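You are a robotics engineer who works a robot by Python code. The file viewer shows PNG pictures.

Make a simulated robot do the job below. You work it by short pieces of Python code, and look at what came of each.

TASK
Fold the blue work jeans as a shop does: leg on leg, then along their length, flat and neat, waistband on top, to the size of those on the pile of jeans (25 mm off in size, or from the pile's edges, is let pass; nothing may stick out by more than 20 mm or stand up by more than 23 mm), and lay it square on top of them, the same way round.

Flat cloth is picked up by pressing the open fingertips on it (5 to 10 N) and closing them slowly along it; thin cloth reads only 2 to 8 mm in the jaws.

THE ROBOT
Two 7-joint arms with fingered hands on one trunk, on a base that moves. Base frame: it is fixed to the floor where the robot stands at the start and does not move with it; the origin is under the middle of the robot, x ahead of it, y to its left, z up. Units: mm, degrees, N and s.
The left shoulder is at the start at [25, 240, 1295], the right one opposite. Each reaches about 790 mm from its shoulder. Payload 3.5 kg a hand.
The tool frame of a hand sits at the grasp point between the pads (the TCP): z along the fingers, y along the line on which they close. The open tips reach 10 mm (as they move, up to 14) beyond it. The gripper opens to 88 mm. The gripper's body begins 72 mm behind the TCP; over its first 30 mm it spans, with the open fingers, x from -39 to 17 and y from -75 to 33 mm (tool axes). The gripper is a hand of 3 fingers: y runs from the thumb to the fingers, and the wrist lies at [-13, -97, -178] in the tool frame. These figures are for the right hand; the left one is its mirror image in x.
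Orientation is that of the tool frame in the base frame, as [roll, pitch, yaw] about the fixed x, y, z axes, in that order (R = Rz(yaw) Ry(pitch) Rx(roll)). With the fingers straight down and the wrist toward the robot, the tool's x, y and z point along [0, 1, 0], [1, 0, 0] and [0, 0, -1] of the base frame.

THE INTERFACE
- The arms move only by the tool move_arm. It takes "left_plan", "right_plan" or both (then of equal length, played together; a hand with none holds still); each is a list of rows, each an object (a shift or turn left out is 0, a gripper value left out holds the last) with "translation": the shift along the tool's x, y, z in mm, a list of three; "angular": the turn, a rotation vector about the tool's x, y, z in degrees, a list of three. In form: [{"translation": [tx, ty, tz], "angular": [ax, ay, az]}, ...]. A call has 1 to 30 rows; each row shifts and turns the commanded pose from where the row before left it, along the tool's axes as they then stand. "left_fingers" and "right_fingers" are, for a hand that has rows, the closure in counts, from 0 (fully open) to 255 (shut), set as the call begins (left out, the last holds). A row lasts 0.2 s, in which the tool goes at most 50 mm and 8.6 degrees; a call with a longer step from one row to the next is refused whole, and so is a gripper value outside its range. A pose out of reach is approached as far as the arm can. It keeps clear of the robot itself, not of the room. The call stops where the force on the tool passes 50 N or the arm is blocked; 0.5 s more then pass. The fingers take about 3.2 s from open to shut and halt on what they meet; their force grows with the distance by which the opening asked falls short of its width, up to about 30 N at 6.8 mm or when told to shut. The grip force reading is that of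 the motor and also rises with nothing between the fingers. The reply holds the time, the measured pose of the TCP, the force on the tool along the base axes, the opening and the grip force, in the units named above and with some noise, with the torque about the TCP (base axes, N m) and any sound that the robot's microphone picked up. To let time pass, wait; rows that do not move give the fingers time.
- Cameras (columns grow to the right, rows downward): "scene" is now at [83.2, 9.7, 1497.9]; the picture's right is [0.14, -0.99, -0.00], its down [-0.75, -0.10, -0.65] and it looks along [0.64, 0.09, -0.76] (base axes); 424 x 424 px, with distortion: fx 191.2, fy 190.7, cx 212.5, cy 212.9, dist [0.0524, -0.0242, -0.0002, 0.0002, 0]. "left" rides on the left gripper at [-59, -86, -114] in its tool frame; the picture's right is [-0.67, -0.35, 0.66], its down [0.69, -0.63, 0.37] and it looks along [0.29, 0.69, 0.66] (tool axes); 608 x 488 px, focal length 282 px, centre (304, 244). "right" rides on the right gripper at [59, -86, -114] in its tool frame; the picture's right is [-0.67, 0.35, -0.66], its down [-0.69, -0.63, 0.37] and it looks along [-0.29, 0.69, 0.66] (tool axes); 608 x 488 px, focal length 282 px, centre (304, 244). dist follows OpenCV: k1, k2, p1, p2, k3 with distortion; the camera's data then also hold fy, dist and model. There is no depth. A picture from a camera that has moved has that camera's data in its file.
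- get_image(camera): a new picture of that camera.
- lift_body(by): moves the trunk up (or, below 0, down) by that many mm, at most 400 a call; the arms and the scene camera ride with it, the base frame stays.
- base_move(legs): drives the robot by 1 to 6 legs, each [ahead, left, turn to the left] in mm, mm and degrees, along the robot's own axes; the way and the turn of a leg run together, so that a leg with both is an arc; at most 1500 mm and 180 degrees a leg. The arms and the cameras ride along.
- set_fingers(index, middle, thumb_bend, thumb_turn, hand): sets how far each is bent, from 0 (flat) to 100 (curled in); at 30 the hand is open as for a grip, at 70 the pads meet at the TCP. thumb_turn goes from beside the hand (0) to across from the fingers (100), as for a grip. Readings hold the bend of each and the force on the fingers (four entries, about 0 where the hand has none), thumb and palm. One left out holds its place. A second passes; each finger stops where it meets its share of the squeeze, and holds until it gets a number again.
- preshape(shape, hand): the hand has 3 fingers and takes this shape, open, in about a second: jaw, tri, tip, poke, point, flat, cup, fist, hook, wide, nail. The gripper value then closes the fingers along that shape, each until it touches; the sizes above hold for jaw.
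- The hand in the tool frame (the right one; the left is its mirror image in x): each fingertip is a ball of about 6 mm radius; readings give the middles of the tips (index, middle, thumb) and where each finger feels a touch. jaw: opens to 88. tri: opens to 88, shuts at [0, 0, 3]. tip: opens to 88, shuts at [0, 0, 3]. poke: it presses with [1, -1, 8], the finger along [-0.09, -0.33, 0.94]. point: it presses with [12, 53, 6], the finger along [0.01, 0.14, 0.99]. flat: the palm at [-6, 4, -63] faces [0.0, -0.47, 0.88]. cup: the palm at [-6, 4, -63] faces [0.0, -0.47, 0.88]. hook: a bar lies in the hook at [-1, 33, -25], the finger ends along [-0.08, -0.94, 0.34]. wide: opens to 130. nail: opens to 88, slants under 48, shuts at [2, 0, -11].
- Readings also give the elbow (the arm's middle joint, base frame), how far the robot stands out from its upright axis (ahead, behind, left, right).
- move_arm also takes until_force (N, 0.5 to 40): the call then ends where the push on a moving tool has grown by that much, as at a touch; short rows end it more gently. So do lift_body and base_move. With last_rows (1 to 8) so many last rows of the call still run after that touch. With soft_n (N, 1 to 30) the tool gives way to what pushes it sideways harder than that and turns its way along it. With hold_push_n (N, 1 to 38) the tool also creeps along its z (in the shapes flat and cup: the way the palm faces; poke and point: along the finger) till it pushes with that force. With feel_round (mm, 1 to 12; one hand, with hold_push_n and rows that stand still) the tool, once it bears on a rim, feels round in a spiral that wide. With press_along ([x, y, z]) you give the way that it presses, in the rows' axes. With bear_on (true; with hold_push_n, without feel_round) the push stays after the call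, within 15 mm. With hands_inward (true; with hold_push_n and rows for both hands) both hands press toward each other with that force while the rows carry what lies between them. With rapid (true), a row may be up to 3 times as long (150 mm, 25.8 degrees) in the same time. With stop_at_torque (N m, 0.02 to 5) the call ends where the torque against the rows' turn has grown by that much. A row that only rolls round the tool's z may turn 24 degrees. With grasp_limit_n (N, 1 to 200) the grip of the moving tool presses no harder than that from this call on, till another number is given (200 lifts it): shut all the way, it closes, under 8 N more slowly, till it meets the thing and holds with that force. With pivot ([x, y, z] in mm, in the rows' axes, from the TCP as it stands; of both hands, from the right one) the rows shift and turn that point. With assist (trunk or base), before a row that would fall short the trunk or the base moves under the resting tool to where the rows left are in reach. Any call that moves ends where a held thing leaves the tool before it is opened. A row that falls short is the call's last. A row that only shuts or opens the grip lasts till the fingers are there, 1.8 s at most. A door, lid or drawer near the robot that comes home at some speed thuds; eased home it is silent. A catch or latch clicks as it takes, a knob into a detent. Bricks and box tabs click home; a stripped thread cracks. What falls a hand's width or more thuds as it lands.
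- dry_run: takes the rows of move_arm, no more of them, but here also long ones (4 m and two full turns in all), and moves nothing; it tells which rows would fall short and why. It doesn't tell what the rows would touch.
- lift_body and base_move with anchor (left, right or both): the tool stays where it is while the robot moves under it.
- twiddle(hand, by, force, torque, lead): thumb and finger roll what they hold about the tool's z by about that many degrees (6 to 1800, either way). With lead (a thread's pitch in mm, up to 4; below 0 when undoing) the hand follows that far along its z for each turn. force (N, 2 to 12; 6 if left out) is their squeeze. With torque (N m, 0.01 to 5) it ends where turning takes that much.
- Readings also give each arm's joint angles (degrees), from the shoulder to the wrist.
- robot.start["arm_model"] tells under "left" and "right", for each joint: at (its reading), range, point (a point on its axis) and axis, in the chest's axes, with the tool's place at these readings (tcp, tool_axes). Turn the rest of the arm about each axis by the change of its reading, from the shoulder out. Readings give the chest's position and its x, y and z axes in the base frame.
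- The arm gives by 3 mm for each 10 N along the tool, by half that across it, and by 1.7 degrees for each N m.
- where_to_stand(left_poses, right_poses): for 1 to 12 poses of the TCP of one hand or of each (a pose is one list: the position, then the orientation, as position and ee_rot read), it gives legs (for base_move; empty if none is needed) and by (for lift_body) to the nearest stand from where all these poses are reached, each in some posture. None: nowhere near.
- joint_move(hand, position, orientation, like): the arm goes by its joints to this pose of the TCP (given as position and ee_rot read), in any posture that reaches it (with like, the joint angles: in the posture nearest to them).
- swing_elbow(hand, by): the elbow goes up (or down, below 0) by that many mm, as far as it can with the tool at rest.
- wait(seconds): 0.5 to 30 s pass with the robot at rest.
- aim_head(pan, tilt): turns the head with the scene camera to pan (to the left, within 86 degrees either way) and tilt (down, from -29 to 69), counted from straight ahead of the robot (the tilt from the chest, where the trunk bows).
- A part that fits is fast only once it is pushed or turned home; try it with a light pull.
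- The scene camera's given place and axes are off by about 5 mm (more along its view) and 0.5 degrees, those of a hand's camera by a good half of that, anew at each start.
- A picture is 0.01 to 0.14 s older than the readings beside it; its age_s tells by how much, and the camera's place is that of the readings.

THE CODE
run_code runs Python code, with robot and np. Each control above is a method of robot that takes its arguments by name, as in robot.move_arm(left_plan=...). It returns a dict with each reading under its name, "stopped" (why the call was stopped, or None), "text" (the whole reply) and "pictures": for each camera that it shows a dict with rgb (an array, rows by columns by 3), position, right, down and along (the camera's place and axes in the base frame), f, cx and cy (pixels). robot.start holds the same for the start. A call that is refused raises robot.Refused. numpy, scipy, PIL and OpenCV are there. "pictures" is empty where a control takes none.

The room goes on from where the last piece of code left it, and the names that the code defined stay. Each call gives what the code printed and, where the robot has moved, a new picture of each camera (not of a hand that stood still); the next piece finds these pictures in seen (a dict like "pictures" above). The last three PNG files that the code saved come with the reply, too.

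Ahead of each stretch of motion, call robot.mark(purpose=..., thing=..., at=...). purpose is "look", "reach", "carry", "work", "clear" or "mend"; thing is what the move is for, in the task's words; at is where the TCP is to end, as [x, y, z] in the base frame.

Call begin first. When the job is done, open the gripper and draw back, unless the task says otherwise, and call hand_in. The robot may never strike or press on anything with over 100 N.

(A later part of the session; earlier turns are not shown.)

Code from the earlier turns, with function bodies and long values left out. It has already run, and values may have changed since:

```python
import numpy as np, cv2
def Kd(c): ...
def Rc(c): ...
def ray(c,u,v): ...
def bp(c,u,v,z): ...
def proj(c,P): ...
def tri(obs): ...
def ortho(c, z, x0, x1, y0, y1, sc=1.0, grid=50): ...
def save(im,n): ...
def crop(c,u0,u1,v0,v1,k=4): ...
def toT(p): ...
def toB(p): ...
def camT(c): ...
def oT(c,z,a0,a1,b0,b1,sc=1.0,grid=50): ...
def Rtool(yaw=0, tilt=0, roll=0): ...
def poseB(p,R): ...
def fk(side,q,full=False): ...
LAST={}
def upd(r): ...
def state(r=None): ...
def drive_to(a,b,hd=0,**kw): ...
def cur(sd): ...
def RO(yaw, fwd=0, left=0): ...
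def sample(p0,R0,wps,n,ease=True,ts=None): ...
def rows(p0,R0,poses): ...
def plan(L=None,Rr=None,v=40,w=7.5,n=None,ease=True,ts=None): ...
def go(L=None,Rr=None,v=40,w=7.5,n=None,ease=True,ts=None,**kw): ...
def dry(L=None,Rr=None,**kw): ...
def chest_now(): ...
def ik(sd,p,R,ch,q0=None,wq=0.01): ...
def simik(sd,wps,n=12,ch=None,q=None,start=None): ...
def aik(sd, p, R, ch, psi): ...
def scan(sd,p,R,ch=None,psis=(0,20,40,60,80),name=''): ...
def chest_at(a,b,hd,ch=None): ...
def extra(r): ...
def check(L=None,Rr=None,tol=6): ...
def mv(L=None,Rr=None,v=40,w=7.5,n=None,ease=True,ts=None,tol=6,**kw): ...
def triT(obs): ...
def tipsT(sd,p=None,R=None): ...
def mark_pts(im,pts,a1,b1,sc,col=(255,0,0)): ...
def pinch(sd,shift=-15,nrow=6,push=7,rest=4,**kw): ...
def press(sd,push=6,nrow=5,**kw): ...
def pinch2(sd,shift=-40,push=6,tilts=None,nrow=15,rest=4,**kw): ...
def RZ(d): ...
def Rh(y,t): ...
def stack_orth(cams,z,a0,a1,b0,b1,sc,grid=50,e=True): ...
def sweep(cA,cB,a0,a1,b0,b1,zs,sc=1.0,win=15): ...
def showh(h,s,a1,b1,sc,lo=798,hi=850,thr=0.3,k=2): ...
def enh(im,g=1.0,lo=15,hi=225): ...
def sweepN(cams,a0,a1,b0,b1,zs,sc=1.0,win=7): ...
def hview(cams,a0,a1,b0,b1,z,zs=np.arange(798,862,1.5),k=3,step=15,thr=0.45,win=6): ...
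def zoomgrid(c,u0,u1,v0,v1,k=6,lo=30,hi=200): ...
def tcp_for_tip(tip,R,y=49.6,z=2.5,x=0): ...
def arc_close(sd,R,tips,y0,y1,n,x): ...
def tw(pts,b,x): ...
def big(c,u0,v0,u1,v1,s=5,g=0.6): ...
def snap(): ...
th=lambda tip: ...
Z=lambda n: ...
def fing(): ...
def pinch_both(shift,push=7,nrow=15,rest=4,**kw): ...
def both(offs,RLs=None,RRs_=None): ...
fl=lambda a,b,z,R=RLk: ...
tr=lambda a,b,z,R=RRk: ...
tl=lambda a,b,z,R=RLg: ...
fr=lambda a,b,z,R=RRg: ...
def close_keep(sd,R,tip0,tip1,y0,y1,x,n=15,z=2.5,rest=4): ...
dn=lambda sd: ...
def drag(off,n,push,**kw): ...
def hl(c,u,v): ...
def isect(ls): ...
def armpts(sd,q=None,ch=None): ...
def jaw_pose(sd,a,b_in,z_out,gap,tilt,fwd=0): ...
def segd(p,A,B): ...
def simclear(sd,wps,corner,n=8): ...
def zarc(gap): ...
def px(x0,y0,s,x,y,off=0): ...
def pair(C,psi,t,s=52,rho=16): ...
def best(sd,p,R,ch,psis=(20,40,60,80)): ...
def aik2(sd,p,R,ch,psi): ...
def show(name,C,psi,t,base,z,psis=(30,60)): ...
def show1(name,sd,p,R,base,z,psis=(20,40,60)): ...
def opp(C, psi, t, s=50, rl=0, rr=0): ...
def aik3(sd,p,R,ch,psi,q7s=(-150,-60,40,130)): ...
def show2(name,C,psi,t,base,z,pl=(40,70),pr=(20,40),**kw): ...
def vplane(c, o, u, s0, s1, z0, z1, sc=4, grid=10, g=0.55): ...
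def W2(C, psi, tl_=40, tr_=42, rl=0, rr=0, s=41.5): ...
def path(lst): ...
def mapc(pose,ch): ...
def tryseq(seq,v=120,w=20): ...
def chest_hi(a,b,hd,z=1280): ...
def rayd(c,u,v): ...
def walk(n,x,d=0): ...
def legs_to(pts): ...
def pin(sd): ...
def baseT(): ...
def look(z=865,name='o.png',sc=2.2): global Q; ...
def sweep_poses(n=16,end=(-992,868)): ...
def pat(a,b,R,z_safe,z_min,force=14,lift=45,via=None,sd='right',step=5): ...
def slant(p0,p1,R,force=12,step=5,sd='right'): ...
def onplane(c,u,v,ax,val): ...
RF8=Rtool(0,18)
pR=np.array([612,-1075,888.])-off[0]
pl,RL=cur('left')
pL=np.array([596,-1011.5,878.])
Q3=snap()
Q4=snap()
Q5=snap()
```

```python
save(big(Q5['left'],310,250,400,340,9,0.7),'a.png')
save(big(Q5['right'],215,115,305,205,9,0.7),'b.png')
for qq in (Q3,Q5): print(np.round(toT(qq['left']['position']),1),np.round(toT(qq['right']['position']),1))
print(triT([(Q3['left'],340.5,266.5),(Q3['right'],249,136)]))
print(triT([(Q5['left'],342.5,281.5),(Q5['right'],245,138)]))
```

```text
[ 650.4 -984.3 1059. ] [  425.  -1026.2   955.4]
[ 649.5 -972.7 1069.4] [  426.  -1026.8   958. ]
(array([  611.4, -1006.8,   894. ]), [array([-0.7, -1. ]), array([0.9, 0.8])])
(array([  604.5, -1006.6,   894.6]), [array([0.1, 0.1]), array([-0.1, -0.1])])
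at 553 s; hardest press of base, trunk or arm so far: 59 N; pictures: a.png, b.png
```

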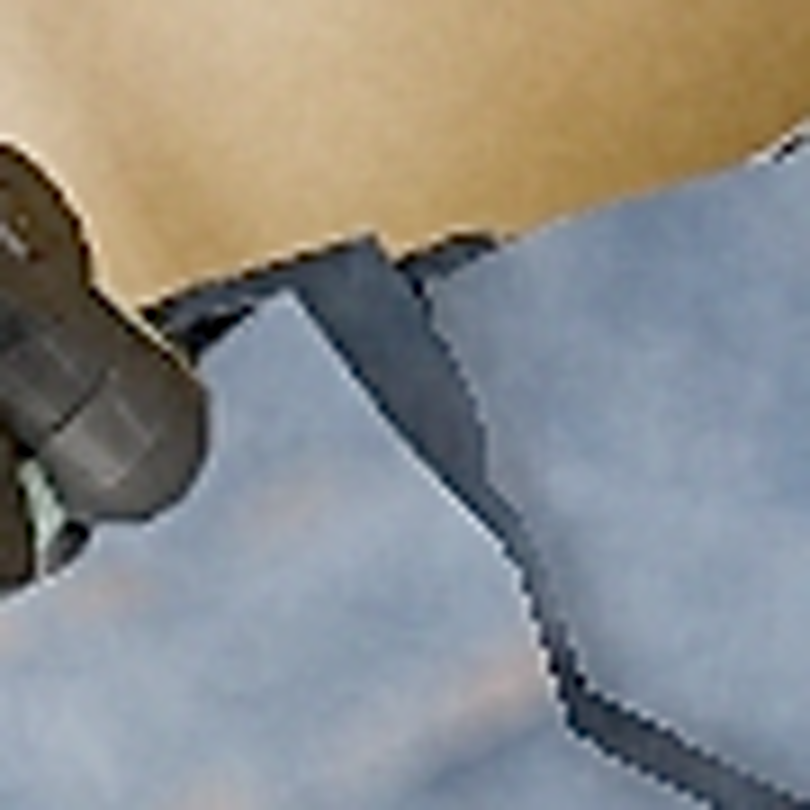

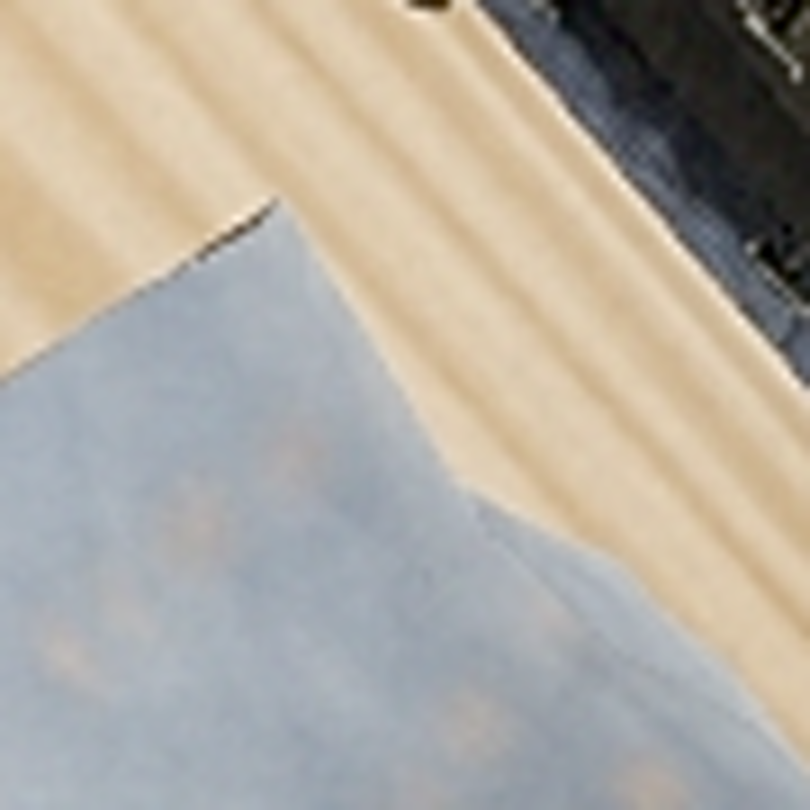

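```python
robot.mark(purpose='clear',thing='blue work jeans',at=[float(x) for x in toB((320,-1110,990))])
r=mv([((596,-960,990),RL),((600,-860,1050),RL)],[((490,-1090,920),RF8),((320,-1110,990),RF8)],n=12,left_fingers=0)
Q6=snap()
upd(robot.preshape(shape='jaw',hand='right')); state()
Q7=snap()
print(np.round(toT(Q6['right']['position'])))
save(oT(Q7['scene'],880,340,780,-1460,-940,2,50),'a.png')
save(oT(Q6['right'],875,340,780,-1460,-940,2,50),'b.png')
save(big(Q7['scene'],170,115,330,245,6,0.8),'c.png')
```

```text
left T [ 600.5 -860.1 1050.2] y [-0.19  0.72 -0.67] z [ 0.17 -0.65 -0.74] F [-1.8  0.5  1.5] open 87.8 grip 0.0 q [66.0, 60.5, -48.4, 114.3, 126.0, -119.6, -115.9] elb [ 591. -535. 1192.]
right T [  319.7 -1109.2   991.1] y [ 0.95 -0.    0.31] z [ 0.31 -0.01 -0.95] F [-1.  -0.8 -0.7] open 0.0 grip 0.1 q [5.8, 54.4, -12.2, 144.0, 61.0, -71.6, 40.9] elb [  -91. -1186.  1036.]
t 557.0 base T [ 119.8 -749.1] -34.3 chest T [ 114.  -745.  1217.2] chest z ax [ 0.06  -0.041  0.997] out [510.0, 260.0, 510.0, 560.0] trunk [-292.0, 162.0] stopped None
left T [ 600.1 -860.1 1050.4] y [-0.19  0.72 -0.67] z [ 0.17 -0.65 -0.74] F [-0.4 -0.7  0.1] open 87.8 grip 0.0 q [66.0, 60.5, -48.4, 114.3, 126.0, -119.6, -115.9] elb [ 591. -535. 1192.]
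right T [  319.5 -1108.9   991.1] y [ 0.95 -0.    0.31] z [ 0.31 -0.01 -0.95] F [-1.5 -0.7 -0.7] open 81.8 grip 0.0 q [5.8, 54.4, -12.2, 144.1, 60.9, -71.7, 41.0] elb [  -91. -1186.  1036.]
t 557.9 base T [ 119.8 -749.1] -34.3 chest T [ 113.9 -744.9 1217.2] chest z ax [ 0.06  -0.041  0.997] out [510.0, 260.0, 510.0, 560.0] trunk [-292.0, 162.0] stopped None
[  204. -1050.  1073.]
at 558 s; hardest press of base, trunk or arm so far: 59 N; pictures: scene, right, left, a.png, b.png, c.png
```

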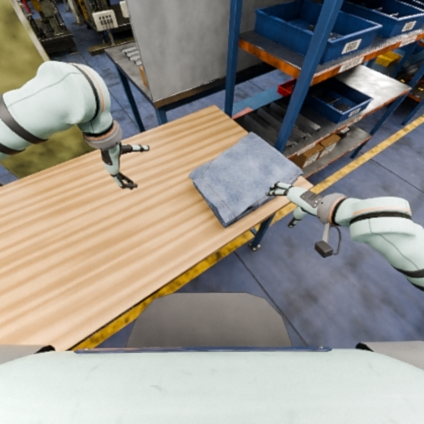

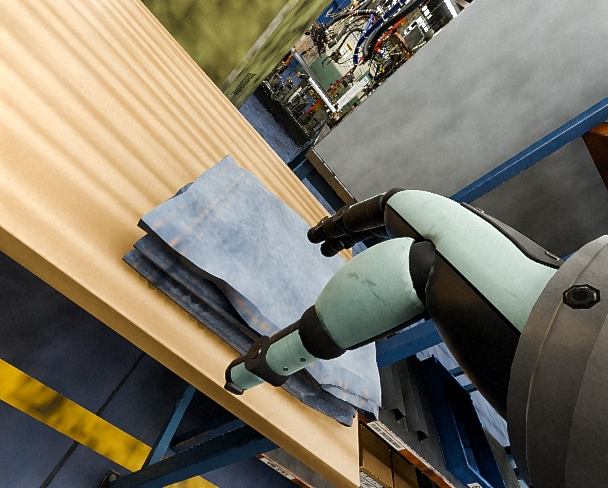

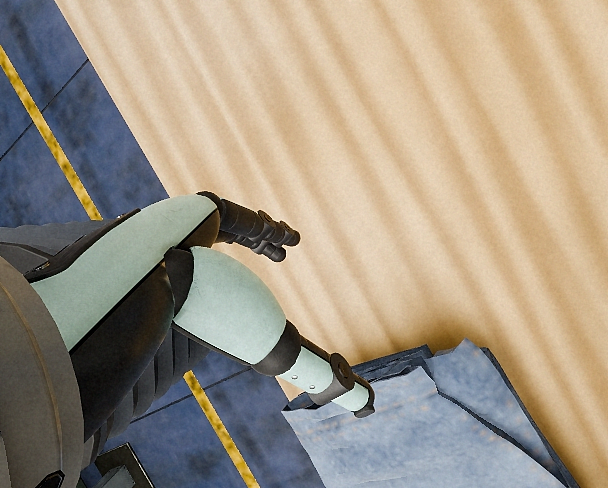

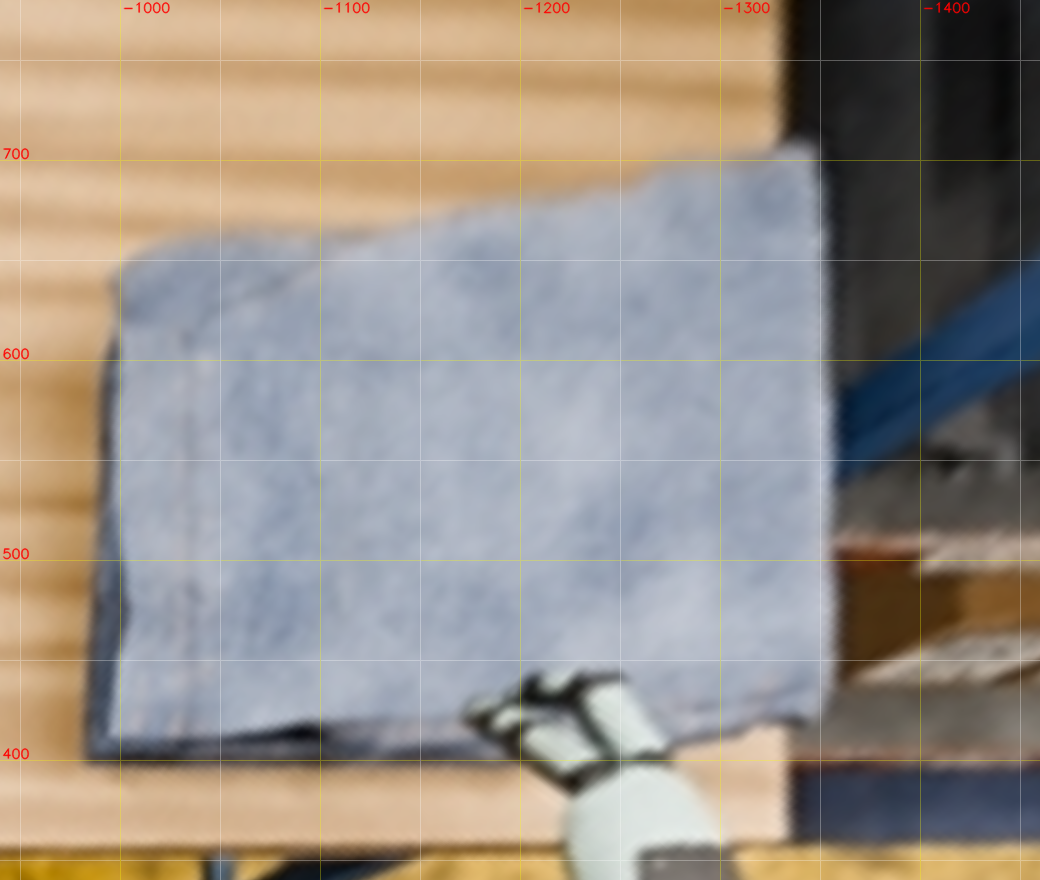

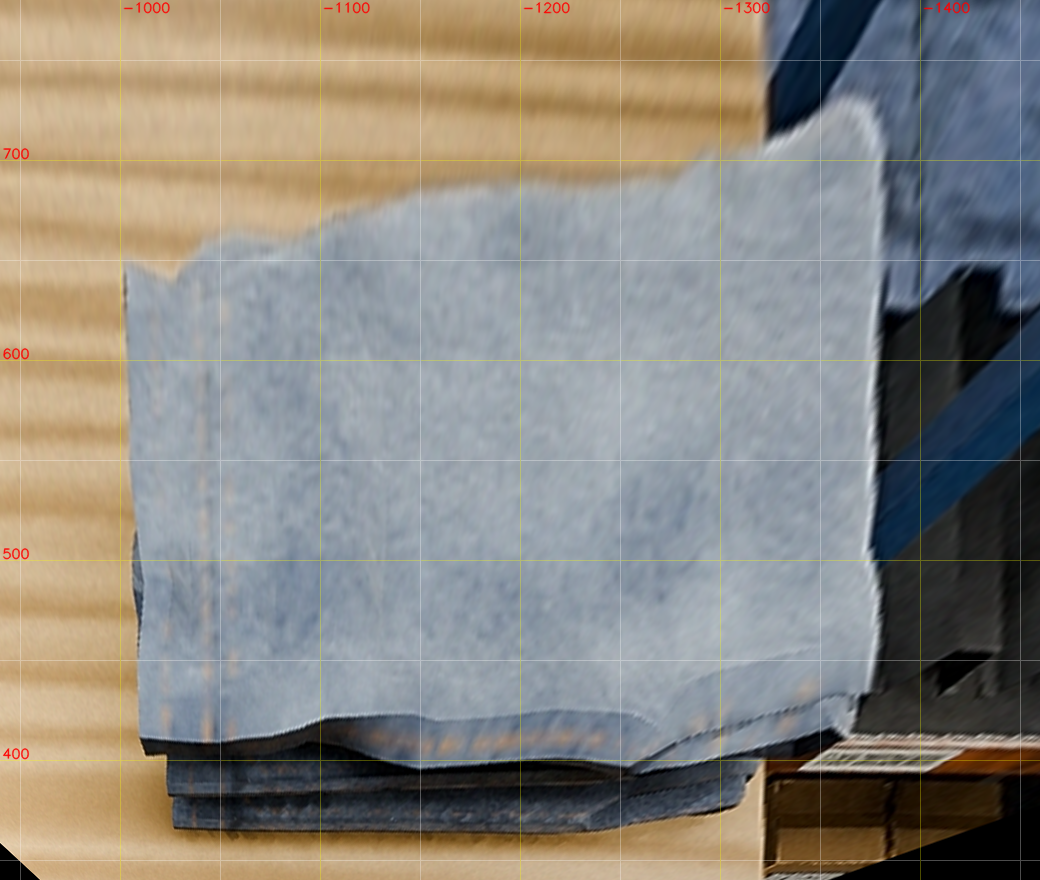

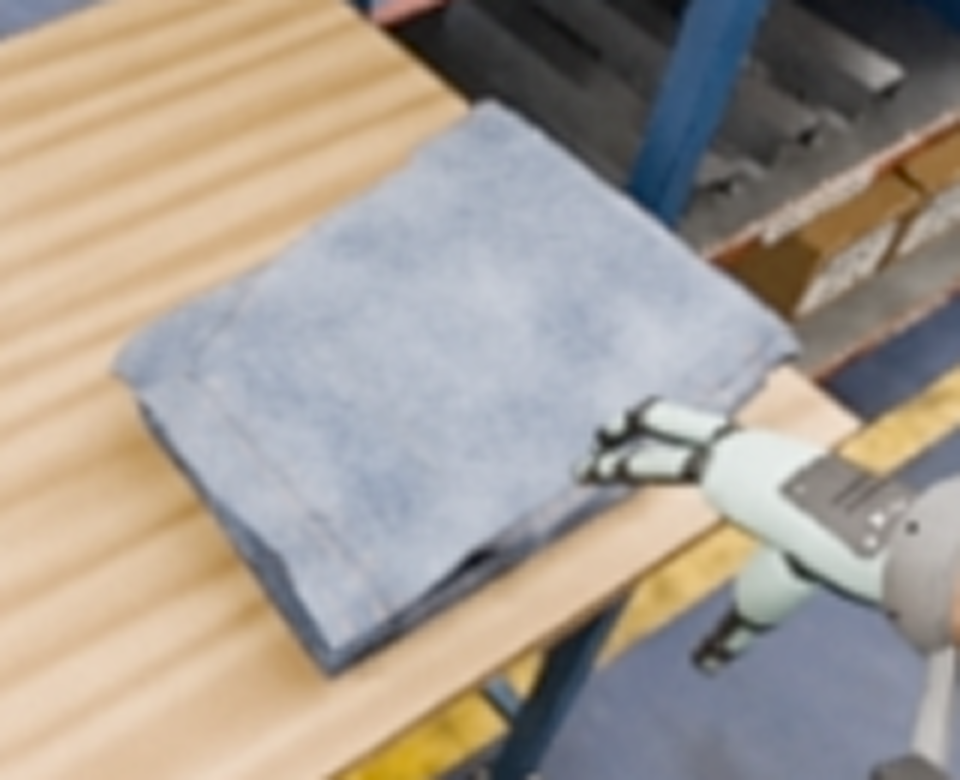

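Request:
hand_in()

```text
Handed in.
```

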